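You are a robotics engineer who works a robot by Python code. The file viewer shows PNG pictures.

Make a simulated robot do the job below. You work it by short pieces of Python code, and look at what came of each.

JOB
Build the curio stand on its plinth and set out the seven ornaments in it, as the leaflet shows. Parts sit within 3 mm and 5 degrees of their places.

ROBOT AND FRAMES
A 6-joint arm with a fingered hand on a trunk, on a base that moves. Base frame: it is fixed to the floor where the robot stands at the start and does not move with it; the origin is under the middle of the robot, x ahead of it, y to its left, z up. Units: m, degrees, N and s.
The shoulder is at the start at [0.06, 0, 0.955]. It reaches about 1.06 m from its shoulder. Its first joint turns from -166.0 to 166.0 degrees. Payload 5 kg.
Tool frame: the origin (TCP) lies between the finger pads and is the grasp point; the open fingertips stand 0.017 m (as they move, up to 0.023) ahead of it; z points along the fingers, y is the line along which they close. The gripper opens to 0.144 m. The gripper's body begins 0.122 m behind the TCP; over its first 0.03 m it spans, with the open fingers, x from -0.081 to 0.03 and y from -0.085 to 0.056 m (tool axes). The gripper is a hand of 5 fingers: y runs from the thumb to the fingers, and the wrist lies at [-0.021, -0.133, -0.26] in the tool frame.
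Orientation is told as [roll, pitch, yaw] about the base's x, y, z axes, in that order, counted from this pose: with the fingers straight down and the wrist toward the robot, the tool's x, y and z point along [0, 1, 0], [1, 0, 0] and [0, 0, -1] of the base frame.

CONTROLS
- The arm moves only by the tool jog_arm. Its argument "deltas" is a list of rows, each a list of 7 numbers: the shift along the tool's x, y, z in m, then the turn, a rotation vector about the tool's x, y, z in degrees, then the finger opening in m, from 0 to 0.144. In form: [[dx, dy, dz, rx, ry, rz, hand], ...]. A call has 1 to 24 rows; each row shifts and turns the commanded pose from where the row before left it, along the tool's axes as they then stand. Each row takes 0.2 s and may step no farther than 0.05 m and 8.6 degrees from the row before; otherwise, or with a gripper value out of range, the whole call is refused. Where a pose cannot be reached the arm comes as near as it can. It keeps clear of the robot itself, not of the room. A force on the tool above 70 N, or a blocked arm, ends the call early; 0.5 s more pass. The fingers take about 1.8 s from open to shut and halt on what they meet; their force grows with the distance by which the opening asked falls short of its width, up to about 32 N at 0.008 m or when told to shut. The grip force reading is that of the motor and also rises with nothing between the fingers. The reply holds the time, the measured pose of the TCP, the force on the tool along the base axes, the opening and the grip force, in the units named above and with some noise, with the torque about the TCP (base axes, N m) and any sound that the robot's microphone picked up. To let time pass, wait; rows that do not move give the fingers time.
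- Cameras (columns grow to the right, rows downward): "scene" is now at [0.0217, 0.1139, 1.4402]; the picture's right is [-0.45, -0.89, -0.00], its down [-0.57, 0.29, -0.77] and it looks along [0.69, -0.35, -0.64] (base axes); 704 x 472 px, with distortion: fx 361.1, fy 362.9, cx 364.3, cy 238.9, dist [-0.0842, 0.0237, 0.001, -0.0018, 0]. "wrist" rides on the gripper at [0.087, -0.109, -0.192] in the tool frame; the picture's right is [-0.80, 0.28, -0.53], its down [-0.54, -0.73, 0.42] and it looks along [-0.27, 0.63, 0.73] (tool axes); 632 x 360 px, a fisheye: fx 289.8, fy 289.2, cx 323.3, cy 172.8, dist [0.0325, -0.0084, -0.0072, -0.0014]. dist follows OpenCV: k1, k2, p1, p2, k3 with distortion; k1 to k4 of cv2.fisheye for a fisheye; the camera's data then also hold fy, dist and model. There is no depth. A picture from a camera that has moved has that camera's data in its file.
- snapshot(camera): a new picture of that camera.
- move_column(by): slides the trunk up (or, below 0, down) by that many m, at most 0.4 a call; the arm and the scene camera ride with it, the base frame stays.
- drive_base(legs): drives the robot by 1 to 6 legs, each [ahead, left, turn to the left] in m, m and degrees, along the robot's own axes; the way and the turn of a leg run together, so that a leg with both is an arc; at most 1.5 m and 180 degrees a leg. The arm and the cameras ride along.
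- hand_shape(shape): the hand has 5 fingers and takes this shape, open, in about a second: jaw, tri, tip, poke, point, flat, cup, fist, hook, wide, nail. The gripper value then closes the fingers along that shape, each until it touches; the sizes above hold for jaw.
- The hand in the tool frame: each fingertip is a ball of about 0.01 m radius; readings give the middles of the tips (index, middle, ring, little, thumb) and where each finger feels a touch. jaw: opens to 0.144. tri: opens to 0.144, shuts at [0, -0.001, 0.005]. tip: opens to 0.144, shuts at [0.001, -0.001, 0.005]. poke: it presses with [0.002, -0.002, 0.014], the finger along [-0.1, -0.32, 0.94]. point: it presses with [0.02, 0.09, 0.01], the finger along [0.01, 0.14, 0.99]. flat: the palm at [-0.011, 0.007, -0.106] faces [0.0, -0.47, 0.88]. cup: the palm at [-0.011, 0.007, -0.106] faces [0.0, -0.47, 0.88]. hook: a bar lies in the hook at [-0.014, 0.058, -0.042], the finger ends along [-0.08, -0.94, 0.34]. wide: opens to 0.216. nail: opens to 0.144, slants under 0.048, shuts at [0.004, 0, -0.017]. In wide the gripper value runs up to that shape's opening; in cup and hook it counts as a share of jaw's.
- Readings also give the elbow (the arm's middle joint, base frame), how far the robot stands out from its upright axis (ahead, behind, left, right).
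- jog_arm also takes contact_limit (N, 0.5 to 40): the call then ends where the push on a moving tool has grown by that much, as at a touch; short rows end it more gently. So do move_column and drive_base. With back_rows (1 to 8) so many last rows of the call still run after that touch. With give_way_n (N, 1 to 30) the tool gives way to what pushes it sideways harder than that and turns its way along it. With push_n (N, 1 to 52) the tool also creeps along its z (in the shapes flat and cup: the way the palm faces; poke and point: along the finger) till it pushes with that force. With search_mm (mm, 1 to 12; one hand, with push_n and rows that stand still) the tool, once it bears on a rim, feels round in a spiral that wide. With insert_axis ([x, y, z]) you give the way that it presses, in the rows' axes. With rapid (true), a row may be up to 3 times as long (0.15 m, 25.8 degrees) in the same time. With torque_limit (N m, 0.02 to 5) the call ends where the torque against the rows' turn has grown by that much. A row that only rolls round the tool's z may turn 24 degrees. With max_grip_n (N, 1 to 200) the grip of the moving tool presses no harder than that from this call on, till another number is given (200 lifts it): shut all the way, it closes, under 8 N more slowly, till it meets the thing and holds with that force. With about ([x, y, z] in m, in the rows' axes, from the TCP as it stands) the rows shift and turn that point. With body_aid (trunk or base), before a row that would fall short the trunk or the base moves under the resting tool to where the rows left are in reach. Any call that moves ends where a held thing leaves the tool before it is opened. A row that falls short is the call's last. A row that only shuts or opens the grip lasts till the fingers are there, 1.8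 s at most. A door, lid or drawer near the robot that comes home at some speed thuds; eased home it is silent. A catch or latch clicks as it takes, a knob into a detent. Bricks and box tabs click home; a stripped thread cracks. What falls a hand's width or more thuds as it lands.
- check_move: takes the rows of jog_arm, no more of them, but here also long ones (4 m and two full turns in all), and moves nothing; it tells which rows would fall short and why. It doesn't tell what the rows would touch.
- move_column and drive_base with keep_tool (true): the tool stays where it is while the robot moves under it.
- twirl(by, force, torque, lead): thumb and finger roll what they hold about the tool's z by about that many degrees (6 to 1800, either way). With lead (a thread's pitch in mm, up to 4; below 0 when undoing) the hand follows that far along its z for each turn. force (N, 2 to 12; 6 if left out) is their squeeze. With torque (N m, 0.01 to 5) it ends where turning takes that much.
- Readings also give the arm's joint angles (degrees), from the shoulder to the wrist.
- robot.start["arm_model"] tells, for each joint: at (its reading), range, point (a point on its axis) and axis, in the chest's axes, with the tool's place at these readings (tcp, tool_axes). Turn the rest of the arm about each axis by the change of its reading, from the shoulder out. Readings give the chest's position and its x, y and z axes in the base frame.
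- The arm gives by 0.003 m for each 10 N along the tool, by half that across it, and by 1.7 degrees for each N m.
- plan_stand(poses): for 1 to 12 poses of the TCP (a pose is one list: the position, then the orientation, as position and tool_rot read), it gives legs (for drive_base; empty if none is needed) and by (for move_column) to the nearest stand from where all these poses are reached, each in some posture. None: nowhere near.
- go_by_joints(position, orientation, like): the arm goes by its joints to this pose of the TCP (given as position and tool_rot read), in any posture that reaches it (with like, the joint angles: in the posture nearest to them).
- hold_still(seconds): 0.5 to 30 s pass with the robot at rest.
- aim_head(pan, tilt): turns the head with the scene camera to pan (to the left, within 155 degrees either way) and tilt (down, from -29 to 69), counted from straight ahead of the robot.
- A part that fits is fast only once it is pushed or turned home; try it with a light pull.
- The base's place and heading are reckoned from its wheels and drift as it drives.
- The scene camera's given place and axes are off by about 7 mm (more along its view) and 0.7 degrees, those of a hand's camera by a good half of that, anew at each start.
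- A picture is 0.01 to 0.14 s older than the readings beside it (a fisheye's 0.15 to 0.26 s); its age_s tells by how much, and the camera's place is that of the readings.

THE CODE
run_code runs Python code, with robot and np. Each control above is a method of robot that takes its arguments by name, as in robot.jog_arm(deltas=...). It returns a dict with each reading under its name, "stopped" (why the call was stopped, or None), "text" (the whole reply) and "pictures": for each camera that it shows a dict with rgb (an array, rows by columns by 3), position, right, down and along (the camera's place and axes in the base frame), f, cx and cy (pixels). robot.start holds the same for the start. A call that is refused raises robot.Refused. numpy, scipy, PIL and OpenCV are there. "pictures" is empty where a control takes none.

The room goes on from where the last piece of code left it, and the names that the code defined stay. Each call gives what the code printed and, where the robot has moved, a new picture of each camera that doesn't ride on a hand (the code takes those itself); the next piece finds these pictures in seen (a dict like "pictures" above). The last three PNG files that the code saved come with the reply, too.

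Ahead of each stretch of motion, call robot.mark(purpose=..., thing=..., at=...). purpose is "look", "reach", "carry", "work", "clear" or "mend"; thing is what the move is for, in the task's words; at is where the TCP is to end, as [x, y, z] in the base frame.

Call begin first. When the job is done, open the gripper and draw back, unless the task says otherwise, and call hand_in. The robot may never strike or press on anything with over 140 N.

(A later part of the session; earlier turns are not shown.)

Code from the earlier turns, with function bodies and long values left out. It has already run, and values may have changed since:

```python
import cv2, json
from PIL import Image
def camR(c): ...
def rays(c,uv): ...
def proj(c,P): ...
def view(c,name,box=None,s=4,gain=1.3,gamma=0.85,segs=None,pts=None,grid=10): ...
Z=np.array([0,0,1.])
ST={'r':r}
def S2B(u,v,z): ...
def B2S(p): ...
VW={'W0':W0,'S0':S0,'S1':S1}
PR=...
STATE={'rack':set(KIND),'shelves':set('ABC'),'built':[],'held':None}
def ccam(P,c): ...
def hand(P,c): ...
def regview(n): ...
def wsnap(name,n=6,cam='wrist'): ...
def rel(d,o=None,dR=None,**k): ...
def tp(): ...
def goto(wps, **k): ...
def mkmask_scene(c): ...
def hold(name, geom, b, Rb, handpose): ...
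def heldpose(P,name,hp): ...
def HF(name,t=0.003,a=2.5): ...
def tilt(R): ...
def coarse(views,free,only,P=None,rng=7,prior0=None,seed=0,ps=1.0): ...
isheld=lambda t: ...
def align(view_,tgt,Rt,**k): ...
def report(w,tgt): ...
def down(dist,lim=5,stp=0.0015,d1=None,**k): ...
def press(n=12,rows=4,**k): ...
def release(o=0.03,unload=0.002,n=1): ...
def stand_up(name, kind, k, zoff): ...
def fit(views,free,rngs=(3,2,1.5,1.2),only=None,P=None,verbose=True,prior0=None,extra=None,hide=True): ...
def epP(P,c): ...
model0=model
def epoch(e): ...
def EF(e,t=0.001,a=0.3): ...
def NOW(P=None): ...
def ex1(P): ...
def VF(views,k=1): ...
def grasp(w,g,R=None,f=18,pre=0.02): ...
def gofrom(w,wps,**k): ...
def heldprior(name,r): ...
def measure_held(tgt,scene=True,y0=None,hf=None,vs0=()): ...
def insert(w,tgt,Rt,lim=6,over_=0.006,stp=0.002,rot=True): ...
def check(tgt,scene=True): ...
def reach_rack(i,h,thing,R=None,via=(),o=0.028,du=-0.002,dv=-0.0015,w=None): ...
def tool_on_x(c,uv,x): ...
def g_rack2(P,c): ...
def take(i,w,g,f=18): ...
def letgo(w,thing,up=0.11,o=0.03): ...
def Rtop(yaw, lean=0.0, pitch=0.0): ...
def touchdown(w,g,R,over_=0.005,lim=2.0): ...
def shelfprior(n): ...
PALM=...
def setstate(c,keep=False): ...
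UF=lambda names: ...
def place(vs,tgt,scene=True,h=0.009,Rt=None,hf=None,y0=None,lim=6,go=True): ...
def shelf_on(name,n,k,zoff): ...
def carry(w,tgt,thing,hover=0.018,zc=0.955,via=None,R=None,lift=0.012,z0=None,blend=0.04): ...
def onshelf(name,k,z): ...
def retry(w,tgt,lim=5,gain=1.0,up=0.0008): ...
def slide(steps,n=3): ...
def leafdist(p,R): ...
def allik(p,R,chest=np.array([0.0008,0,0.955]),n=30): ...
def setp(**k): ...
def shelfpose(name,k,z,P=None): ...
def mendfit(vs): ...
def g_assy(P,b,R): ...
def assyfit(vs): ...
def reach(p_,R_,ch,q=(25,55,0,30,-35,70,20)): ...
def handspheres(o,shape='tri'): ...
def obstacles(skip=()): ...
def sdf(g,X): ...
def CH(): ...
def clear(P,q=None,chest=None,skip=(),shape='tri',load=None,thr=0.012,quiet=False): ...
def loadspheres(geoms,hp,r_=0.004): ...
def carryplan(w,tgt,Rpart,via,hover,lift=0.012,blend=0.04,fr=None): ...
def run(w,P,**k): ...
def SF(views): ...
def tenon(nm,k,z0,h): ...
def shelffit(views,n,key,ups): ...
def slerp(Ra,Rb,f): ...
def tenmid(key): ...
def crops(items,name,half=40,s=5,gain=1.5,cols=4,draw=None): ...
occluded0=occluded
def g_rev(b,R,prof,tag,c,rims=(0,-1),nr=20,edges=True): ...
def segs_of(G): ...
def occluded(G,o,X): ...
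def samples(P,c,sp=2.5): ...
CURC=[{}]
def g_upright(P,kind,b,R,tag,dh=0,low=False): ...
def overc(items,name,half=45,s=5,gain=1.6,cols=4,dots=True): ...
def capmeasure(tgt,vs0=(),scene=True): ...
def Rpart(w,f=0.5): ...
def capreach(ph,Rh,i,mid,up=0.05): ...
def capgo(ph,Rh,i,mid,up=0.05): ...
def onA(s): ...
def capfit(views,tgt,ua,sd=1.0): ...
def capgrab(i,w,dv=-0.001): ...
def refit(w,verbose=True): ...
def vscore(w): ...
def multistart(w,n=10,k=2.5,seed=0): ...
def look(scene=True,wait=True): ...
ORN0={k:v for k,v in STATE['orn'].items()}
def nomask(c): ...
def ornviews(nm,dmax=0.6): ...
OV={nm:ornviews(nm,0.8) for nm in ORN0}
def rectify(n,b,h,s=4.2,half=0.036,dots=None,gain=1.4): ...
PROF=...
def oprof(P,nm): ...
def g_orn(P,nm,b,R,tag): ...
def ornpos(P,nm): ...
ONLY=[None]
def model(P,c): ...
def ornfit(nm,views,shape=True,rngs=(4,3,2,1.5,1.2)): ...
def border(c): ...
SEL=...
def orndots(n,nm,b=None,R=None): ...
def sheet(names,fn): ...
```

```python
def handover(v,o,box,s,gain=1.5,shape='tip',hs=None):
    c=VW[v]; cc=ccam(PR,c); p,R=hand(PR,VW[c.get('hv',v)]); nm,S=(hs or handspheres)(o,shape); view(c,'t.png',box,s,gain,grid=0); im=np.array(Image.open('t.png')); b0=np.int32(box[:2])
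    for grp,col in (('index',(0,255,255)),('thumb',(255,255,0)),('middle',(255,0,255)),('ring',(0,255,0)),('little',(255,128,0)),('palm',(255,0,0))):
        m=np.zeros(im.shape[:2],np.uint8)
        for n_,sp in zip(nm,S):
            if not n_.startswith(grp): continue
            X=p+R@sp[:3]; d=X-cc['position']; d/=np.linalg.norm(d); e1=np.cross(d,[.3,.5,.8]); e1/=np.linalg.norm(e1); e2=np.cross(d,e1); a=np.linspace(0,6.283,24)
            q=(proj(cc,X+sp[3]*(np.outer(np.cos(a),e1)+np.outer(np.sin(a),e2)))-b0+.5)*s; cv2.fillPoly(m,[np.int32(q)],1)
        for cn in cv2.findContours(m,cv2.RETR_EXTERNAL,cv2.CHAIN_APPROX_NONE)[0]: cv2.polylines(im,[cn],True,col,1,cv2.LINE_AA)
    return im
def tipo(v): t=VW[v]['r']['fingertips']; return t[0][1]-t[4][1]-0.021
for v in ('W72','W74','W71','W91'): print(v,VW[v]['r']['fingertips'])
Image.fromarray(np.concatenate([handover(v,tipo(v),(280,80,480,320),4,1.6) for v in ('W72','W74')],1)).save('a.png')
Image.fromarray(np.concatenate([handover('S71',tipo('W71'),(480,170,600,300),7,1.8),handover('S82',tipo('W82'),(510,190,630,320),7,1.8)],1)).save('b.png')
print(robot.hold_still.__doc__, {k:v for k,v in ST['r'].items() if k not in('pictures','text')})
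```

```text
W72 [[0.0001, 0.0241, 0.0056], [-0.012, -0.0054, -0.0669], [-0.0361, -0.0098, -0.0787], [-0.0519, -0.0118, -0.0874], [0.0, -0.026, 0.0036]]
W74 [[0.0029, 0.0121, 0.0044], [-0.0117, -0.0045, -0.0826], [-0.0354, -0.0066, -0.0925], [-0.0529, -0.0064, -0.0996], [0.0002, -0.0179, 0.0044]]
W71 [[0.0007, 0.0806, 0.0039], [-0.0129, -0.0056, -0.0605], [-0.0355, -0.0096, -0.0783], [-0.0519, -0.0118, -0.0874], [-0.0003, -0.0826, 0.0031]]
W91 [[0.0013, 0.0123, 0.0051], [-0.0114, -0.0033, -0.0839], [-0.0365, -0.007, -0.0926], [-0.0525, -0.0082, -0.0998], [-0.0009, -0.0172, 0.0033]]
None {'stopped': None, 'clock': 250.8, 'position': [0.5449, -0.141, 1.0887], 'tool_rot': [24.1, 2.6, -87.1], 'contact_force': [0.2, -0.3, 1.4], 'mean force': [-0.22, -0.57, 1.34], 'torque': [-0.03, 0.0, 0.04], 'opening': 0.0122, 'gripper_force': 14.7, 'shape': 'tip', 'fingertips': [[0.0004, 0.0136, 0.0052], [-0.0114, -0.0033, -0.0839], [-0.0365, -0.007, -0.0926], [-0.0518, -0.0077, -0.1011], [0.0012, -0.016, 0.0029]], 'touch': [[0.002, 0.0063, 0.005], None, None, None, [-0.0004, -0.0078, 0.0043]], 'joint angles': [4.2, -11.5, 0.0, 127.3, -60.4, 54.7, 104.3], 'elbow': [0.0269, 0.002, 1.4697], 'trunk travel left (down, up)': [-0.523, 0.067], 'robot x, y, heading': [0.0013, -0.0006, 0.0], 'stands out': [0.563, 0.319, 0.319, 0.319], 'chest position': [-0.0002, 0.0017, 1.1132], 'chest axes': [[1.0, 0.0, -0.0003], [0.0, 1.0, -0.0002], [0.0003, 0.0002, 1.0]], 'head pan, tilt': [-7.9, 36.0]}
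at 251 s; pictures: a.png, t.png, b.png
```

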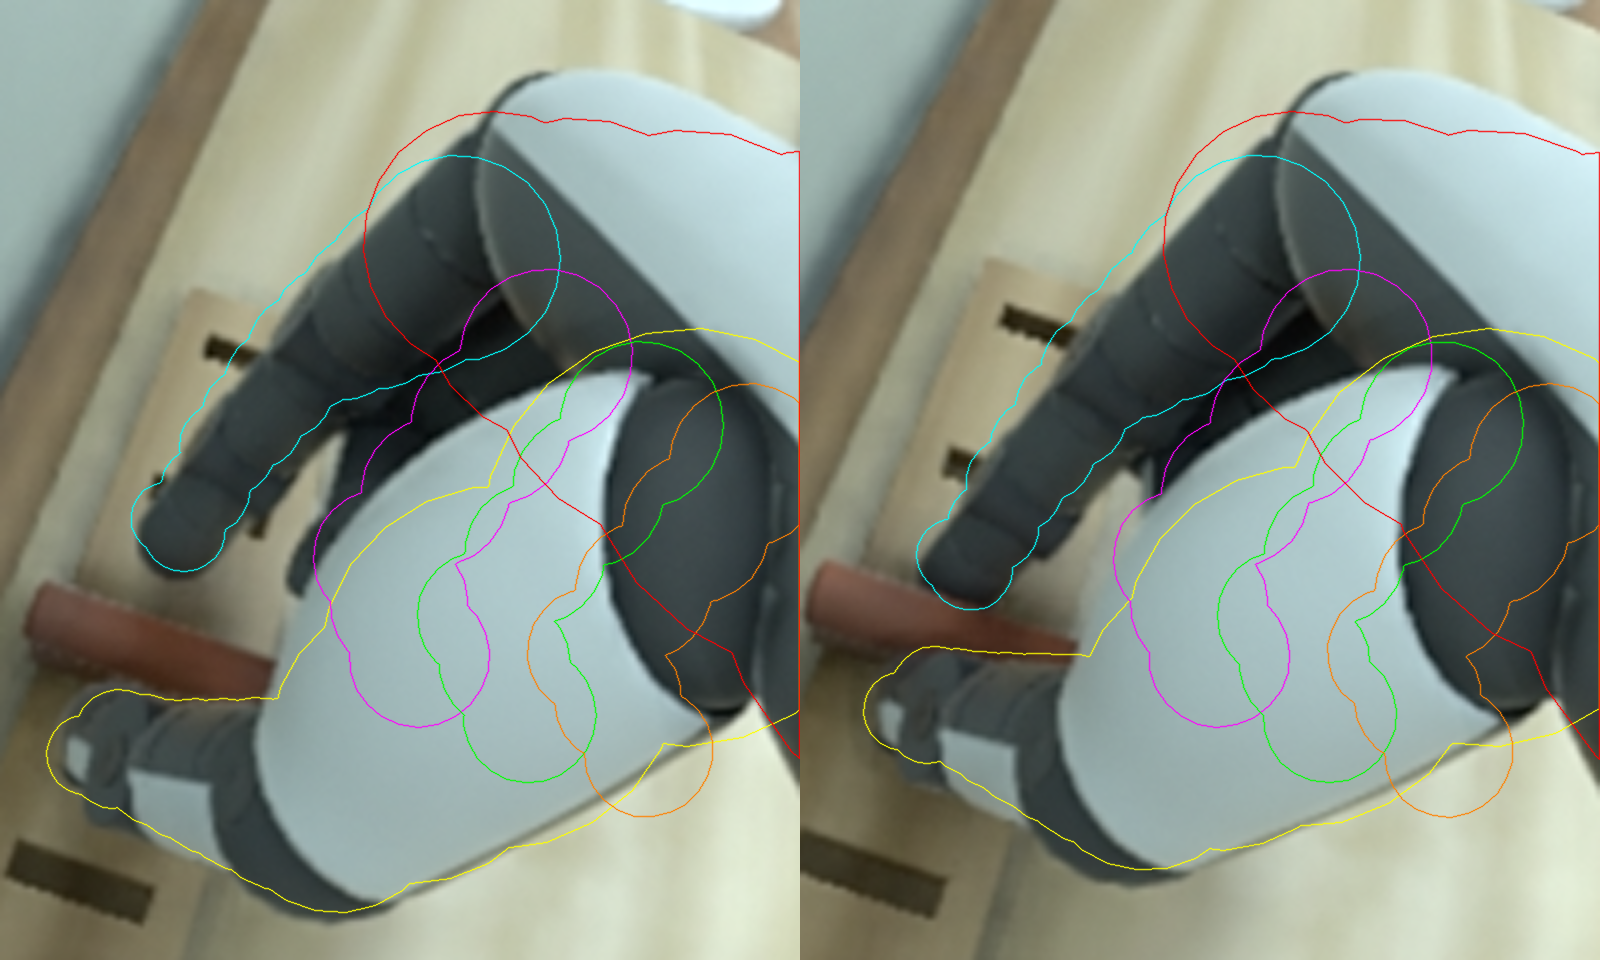

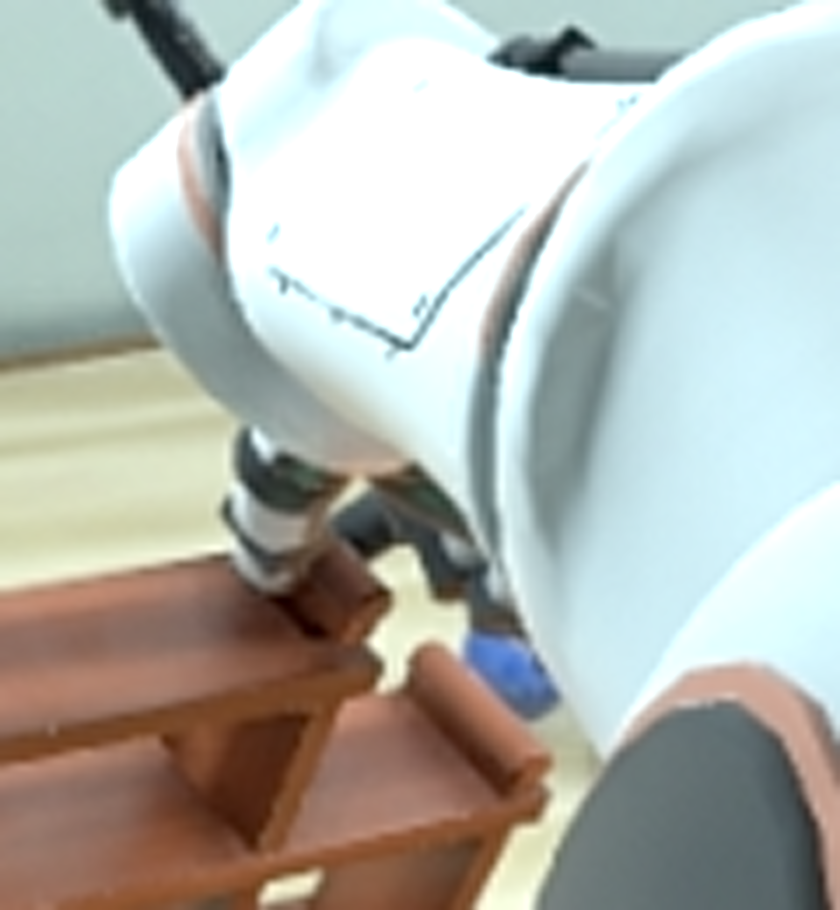

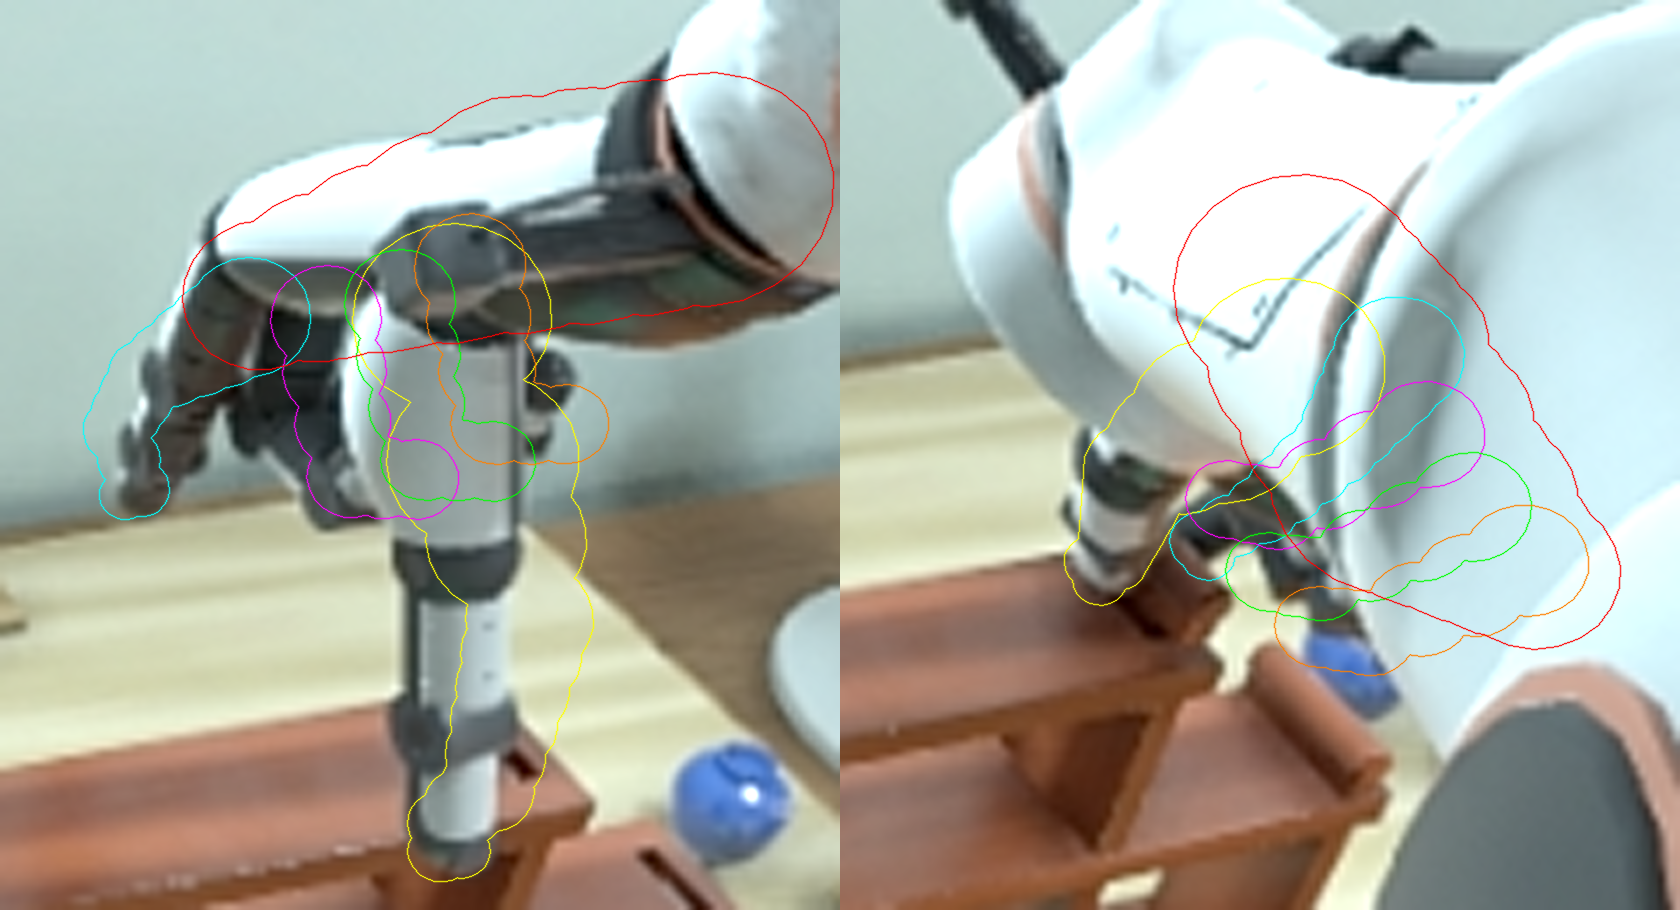

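```python
def pair(items,fn):
    T=[]
    for v,box,s,g in items: view(VW[v],'t.png',box,s,g,gamma=0.7,grid=10); T.append(np.array(Image.open('t.png')))
    H=max(t.shape[0] for t in T); T=[np.pad(t,((0,H-t.shape[0]),(0,0),(0,0))) for t in T]; Image.fromarray(np.concatenate(T,1)).save(fn)
pair([('W71',(320,90,420,240),6,1.8),('W68',(295,90,405,240),6,1.8),('W91',(295,90,405,240),6,1.8)],'a.png')
pair([('S71',(488,195,568,295),9,1.8),('S69',(488,205,568,305),9,1.8)],'b.png')
pair([('S65',(405,235,465,315),11,1.8),('S58',(515,235,595,325),10,1.8)],'c.png')
```

```text
at 251 s; pictures: b.png, t.png, c.png
```

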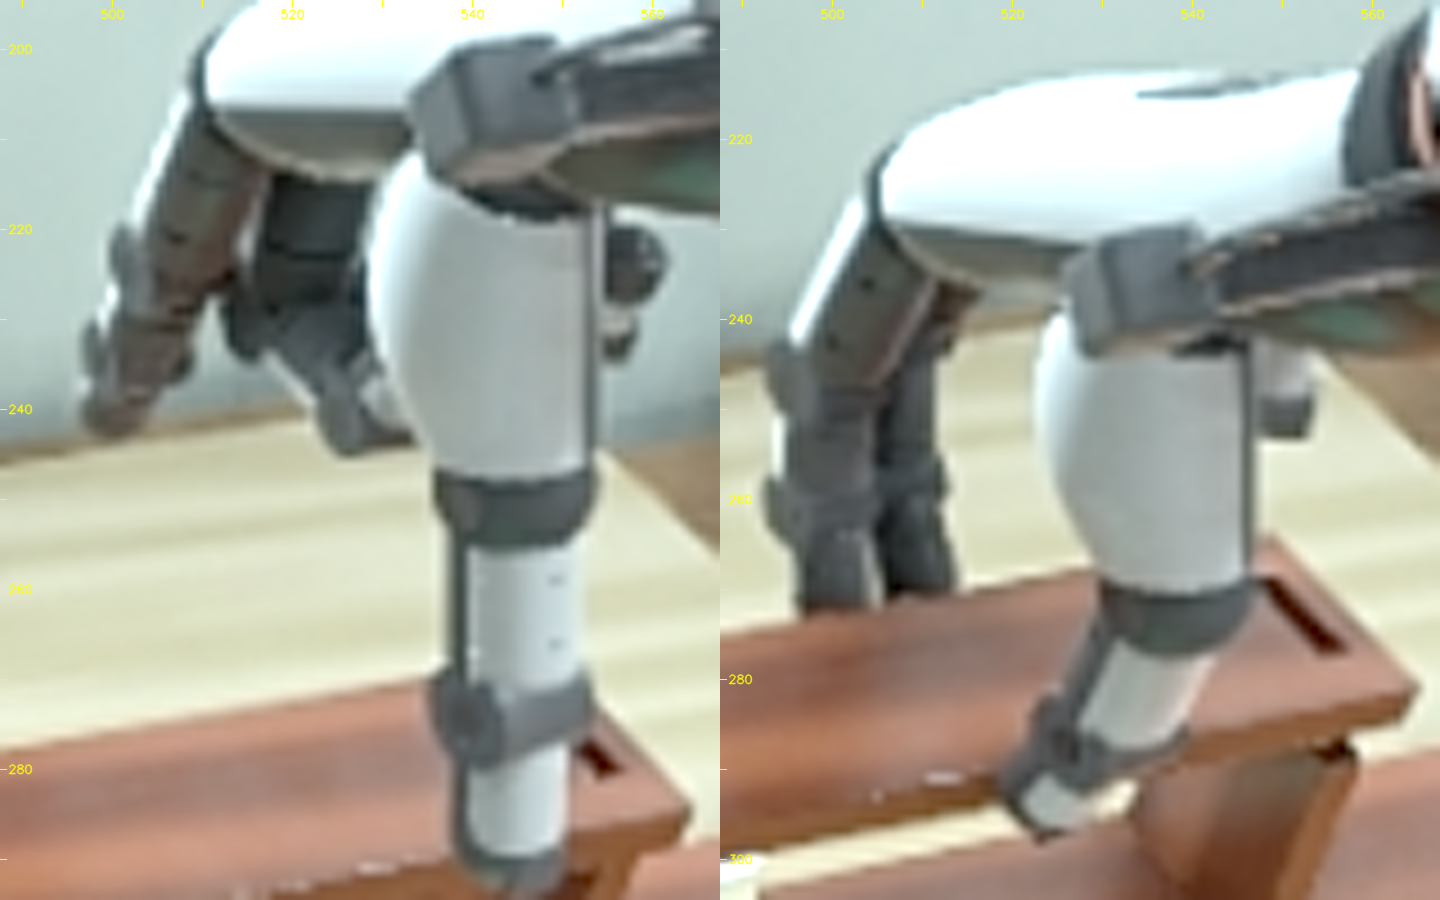

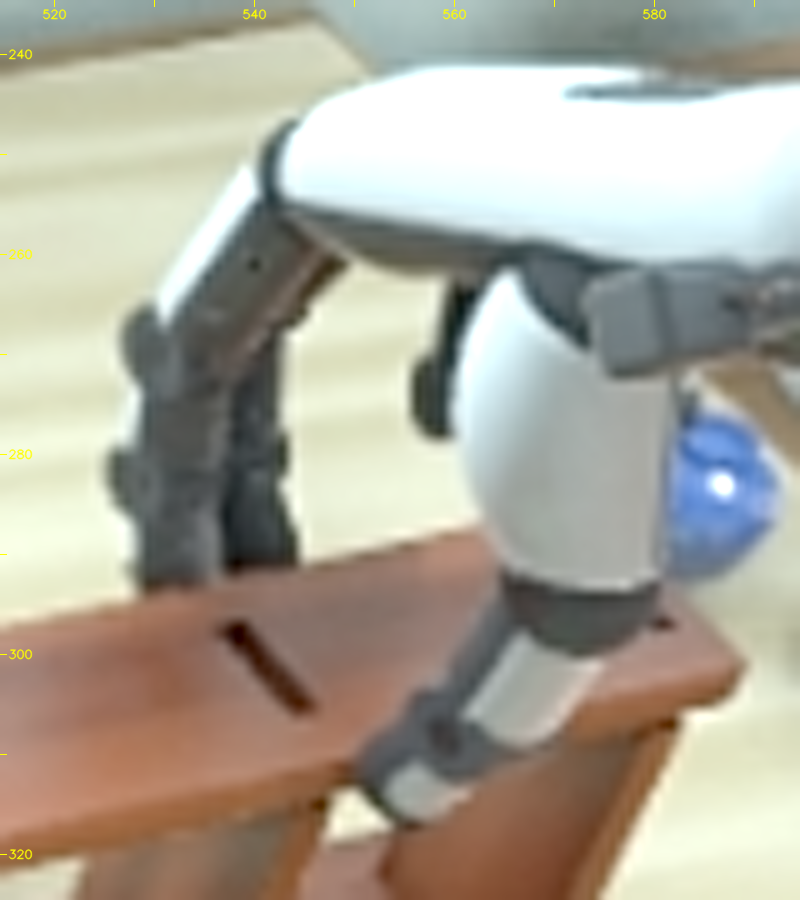

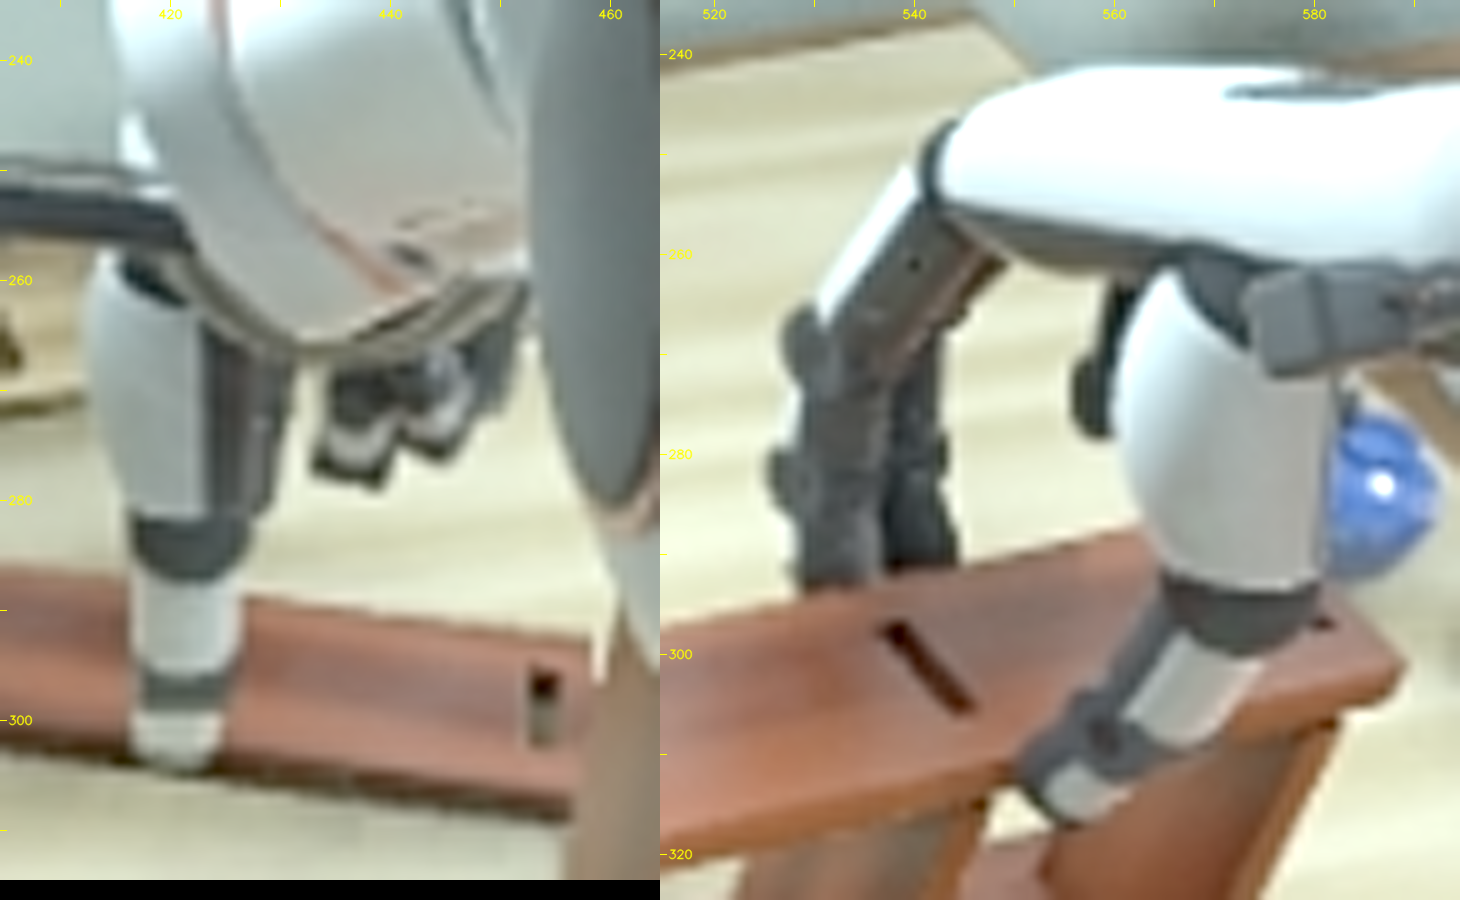

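```python
def toolray(v,uv):
    c=VW[v]; cc=ccam(PR,c); p,R=hand(PR,VW[c.get('hv',v)]); d=rays(cc,np.array([uv],float))[0]; return R.T@(cc['position']-p),R.T@d
def atx(v,uv,x): o,d=toolray(v,uv); return np.round((o+d*(x-o[0])/d[0])*1e3,1)
def tri2(a,b):
    (o1,d1),(o2,d2)=toolray(*a),toolray(*b); t=np.linalg.lstsq(np.c_[d1,-d2],o2-o1,rcond=None)[0]; return np.round((o1+d1*t[0]+o2+d2*t[1])/2*1e3,1),round(np.linalg.norm(o1+d1*t[0]-o2-d2*t[1])*1e3,1)
def vimg(v,box,s,g=1.8,grid=10):
    view(VW[v],'/tmp/t.bmp',box,s,g,gamma=0.7,grid=grid); return np.array(Image.open('/tmp/t.bmp'))
def pair(items,fn):
    T=[vimg(*i) for i in items]; H=max(t.shape[0] for t in T); T=[np.pad(t,((0,H-t.shape[0]),(0,0),(0,0))) for t in T]; Image.fromarray(np.concatenate(T,1)).save(fn)
pair([('W71',(320,90,420,240),6,1.8),('W58',(295,90,405,240),6,1.8),('W91',(295,90,405,240),6,1.8)],'a.png')
pair([('W71',(260,260,380,360),5,1.5),('W58',(280,230,400,330),5,1.5),('W91',(280,210,400,310),5,1.5)],'b.png')
print(VW['W58']['r']['fingertips'])
for nm,uv,x in (('PIP',(529.7,269),.023),('DIP',(527.5,283),.022),('IP',(559,308),.012)): print(nm,atx('S58',uv,x),np.round(toolray('S58',uv)[1],2))
for nm,uv,x in (('PIP',(501,222.5),.018),('DIP',(497.7,233),.014),('IP',(539,275.5),.012)): print(nm,atx('S71',uv,x))
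```

```text
[[0.0131, 0.0374, 0.0056], [-0.0123, 0.039, 0.0046], [-0.0353, -0.0058, -0.0929], [-0.0535, -0.0074, -0.1008], [0.0006, -0.0367, 0.0043]]
PIP [ 23.   59.8 -47.1] [-0.58  0.59  0.56]
DIP [22.  51.6 -9.9] [-0.57  0.57  0.59]
IP [ 12.  -50.9 -23.9] [-0.62  0.49  0.61]
PIP [ 18.   66.8 -51.4]
DIP [ 14.   75.5 -18. ]
IP [ 12.  -75.1 -22.6]
at 251 s; pictures: a.png, b.png
```

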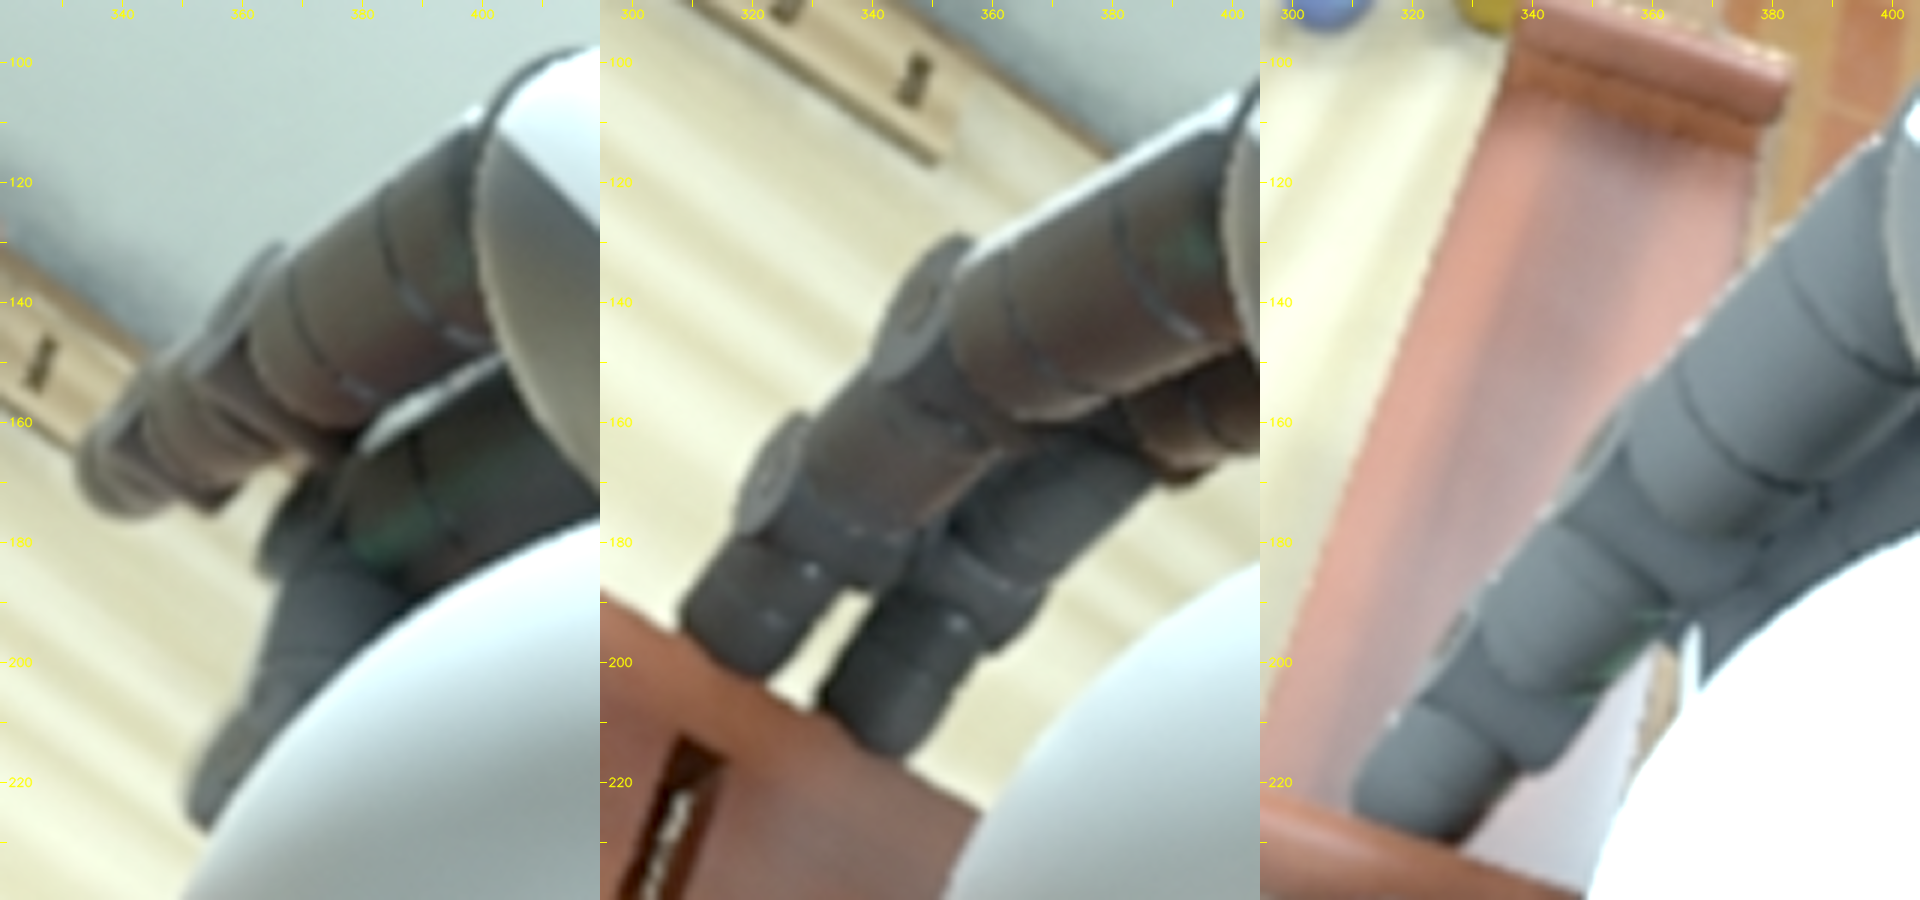

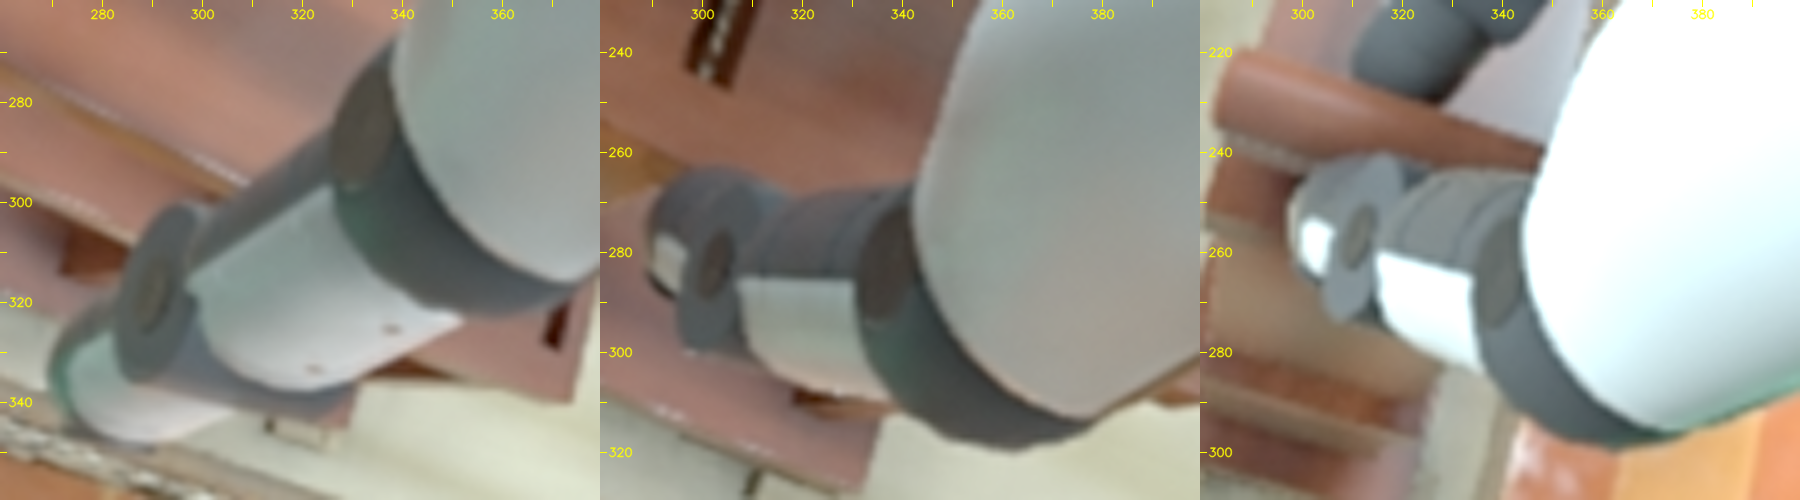

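```python
print('tri54 PIP',tri2(('W58',(347.5,141)),('S58',(529.7,269))),'DIP',tri2(('W58',(322.5,169.5)),('S58',(527.5,283))),'IP',tri2(('W58',(302.5,282)),('S58',(559,308))))
print('tip open PIP',tri2(('W71',(360,140)),('S71',(501,222.5))),'DIP',tri2(('W71',(341,158)),('S71',(497.7,233))),'IP',tri2(('W71',(289.5,318.5)),('S71',(539,275.5))))
for x in (.010,.012,.014):
    print(x,'IP',atx('W71',(289.5,318.5),x),atx('W58',(302.5,282),x),atx('W91',(311,256.5),x),'MCP',atx('W71',(332,284),x+.001),atx('W58',(336.5,281),x+.001),atx('W91',(339,265),x+.001))
for x in (.011,.013,.015): print(x,'DIP',atx('W71',(341,158),x),atx('W91',(327,195.5),x),'PIP',atx('W71',(360,140),x+.004),atx('W91',(352,163.5),x+.004))
for x in (.020,.022,.024): print(x,'DIP',atx('W58',(322.5,169.5),x),'PIP',atx('W58',(347.5,141),x+.001))
for x in (0.,-.002): print('middle PIP',atx('W71',(367,176),x),atx('S71',(514,230),x),'DIP',atx('W71',(354,219),x),atx('S71',(525.5,241.5),x))
print(tri2(('W71',(367,176)),('S71',(514,230))),tri2(('W71',(354,219)),('S71',(525.5,241.5))))
```

```text
tri54 PIP (array([ 27.6,  54.6, -50.7]), np.float64(2.0)) DIP (array([ 24.4,  48.8, -12.2]), np.float64(0.7)) IP (array([ 13.4, -51.6, -25. ]), np.float64(0.7))
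tip open PIP (array([ 17.4,  66.2, -50. ]), np.float64(3.0)) DIP (array([ 15.2,  69.9, -18.9]), np.float64(6.2)) IP (array([ 13.3, -76.6, -24.2]), np.float64(0.2))
0.01 IP [ 10.  -75.3 -17. ] [ 10.  -48.6 -17. ] [ 10.  -28.4 -16.3] MCP [ 11.  -55.6 -57.2] [ 11.  -54.3 -60.9] [ 11.  -43.9 -58.6]
0.012 IP [ 12.  -76.1 -21.4] [ 12.  -50.1 -21.4] [ 12.  -30.4 -20.7] MCP [ 13.  -56.9 -60.6] [ 13.  -55.6 -64.2] [ 13.  -45.5 -62. ]
0.014 IP [ 14.  -76.9 -25.8] [ 14.  -51.6 -25.8] [ 14.  -32.4 -25.1] MCP [ 15.  -58.3 -64. ] [ 15.  -57.  -67.6] [ 15.  -47.2 -65.4]
0.011 DIP [ 11.   74.5 -10.3] [11.  30.5 -8.7] PIP [ 15.   70.3 -44.7] [ 15.   43.5 -43.3]
0.013 DIP [ 13.   69.8 -14.9] [ 13.   26.9 -13.4] PIP [ 17.   65.5 -48.7] [ 17.   39.4 -47.3]
0.015 DIP [ 15.   65.2 -19.5] [ 15.   23.4 -18. ] PIP [ 19.   60.7 -52.6] [ 19.   35.3 -51.3]
0.02 DIP [20.  59.1  0.2] PIP [ 21.   71.4 -34.6]
0.022 DIP [22.  54.3 -5.4] PIP [ 23.   66.2 -39.2]
0.024 DIP [ 24.   49.5 -10.9] PIP [ 25.   60.9 -43.8]
middle PIP [  0.   40.5 -44.8] [  0.   42.5 -45.3] DIP [  0.    0.6 -42.5] [  0.   -0.5 -46. ]
middle PIP [ -2.   43.8 -41.5] [ -2.   45.  -43.3] DIP [ -2.    3.  -39.1] [ -2.    1.9 -44. ]
(array([  1.3,  39.6, -46.7]), np.float64(1.7)) (array([  4.5,  -5.2, -50.3]), np.float64(0.6))
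at 251 s; pictures: none, as the robot has not moved
```

```python
def handspheres(o,shape='tip'):
    t=o/2+0.0102; ti=t-0.0007; tt=t+0.0012; S=[]
    def chain(a,b,n,nm):
        for s in np.linspace(0,1,n): S.append((nm,)+tuple(np.array(a)*(1-s)+np.array(b)*s))
    c=np.interp(ti,[.04,.081],[.012,-.010]); pp=np.interp(ti,[.013,.038,.081],[.038,.055,.065])
    for nm,x,xb in ((('index',.012,.014),('middle',-.012,-.011)) if shape=='tri' else (('index',.001,.014),)):
        S.append((nm+'tip',x,ti,.0055,.009))
        for d in (-.003,.003): S.append((nm+'tip',x+d,ti+.001,.008,.0075))
        dip=(x*.8+xb*.2,ti+c,-.014,.0105); pip=(x*.45+xb*.55,pp,-.049,.0125); chain((x,ti,.0055,.009),dip,4,nm); chain(dip,pip,6,nm); chain(pip,(xb,.037,-.097,.015),6,nm)
    k=np.interp(t,[.015,.08],[0,1])
    for nm,x,pip,dip,tip in ((() if shape=='tri' else (('middle',-.012,(.024+.016*k,-.049+.003*k),(-.009+.009*k,-.058+.012*k),(-.005,-.08+.02*k)),))+(('ring',-.036,(.02,-.054),(-.012,-.06),(-.009,-.08)),('little',-.056,(.015,-.066),(-.012,-.071),(-.011,-.088)))):
        chain((x*1.07,.036,-.10,.014),(x,*pip,.012),5,nm); chain((x,*pip,.012),(x,*dip,.011),4,nm); chain((x,*dip,.011),(x,*tip,.01),2,nm)
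    S.append(('thumbtip',0,-tt,.004,.0095))
    for d in (-.004,.004): S.append(('thumbtip',d,-tt-.002,.009,.0078))
    b=np.interp(tt,[.04,.082],[.015,-.006]); m=np.interp(tt,[.0165,.0367,.082],[.0468,.0566,.058]); ip=(0,-tt-b,-.024,.012); mc=(0,-m,-.065,.015)
    chain((0,-tt,.004,.0095),ip,5,'thumb'); chain(ip,mc,7,'thumb'); chain(mc,(0,-m*.6-.004,-.098,.023),4,'thumb'); S.append(('thumb',0,-.026,-.122,.024))
    for x in (.013,-.013,-.037,-.061): chain((x,.035,-.107,.021),(x*.75-.005,-.045,-.165,.027),6,'palm')
    chain((-.021,-.075,-.185,.042),(-.021,-.133,-.26,.046),4,'wrist'); S.append(('cam',.087,-.109,-.192,.02)); chain((.087,-.109,-.192,.012),(.01,-.11,-.225,.012),4,'cam')
    return [s[0] for s in S],np.array([s[1:] for s in S])
def handover(v,o,box,s,gain=1.5,shape='tip',hs=None):
    c=VW[v]; cc=ccam(PR,c); p,R=hand(PR,VW[c.get('hv',v)]); nm,S=(hs or handspheres)(o,shape); im=vimg(v,box,s,gain,0).copy(); b0=np.int32(box[:2])
    for grp,col in (('index',(0,255,255)),('thumb',(255,255,0)),('middle',(255,0,255)),('ring',(0,255,0)),('little',(255,128,0)),('palm',(255,0,0))):
        m=np.zeros(im.shape[:2],np.uint8)
        for n_,sp in zip(nm,S):
            if not n_.startswith(grp): continue
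            X=p+R@sp[:3]; d=X-cc['position']; d/=np.linalg.norm(d); e1=np.cross(d,[.3,.5,.8]); e1/=np.linalg.norm(e1); e2=np.cross(d,e1); a=np.linspace(0,6.283,24)
            q=(proj(cc,X+sp[3]*(np.outer(np.cos(a),e1)+np.outer(np.sin(a),e2)))-b0+.5)*s; cv2.fillPoly(m,[np.int32(q)],1)
        for cn in cv2.findContours(m,cv2.RETR_EXTERNAL,cv2.CHAIN_APPROX_NONE)[0]: cv2.polylines(im,[cn],True,col,1,cv2.LINE_AA)
    return im
def tipo(v): t=VW[v]['r']['fingertips']; return t[0][1]-t[4][1]-0.0209
Image.fromarray(np.concatenate([handover(v,tipo(v),(270,90,440,350),3.5,1.4) for v in ('W72','W91','W71')],1)).save('a.png')
Image.fromarray(np.concatenate([handover('S71',tipo('W71'),(488,185,578,295),6.5,1.6),handover('S81',tipo('W81'),(530,215,620,325),6.5,1.6),handover('S65',tipo('W65'),(395,215,485,325),6.5,1.6,'tri')],1)).save('b.png')
Image.fromarray(np.concatenate([handover('S58',tipo('W58'),(515,225,605,335),6.5,1.6,'tri'),handover('S84',tipo('W84'),(525,215,615,325),6.5,1.6),handover('S76',tipo('W76'),(545,215,635,325),6.5,1.6)],1)).save('c.png')
```

```text
at 251 s; pictures: a.png, b.png, c.png
```

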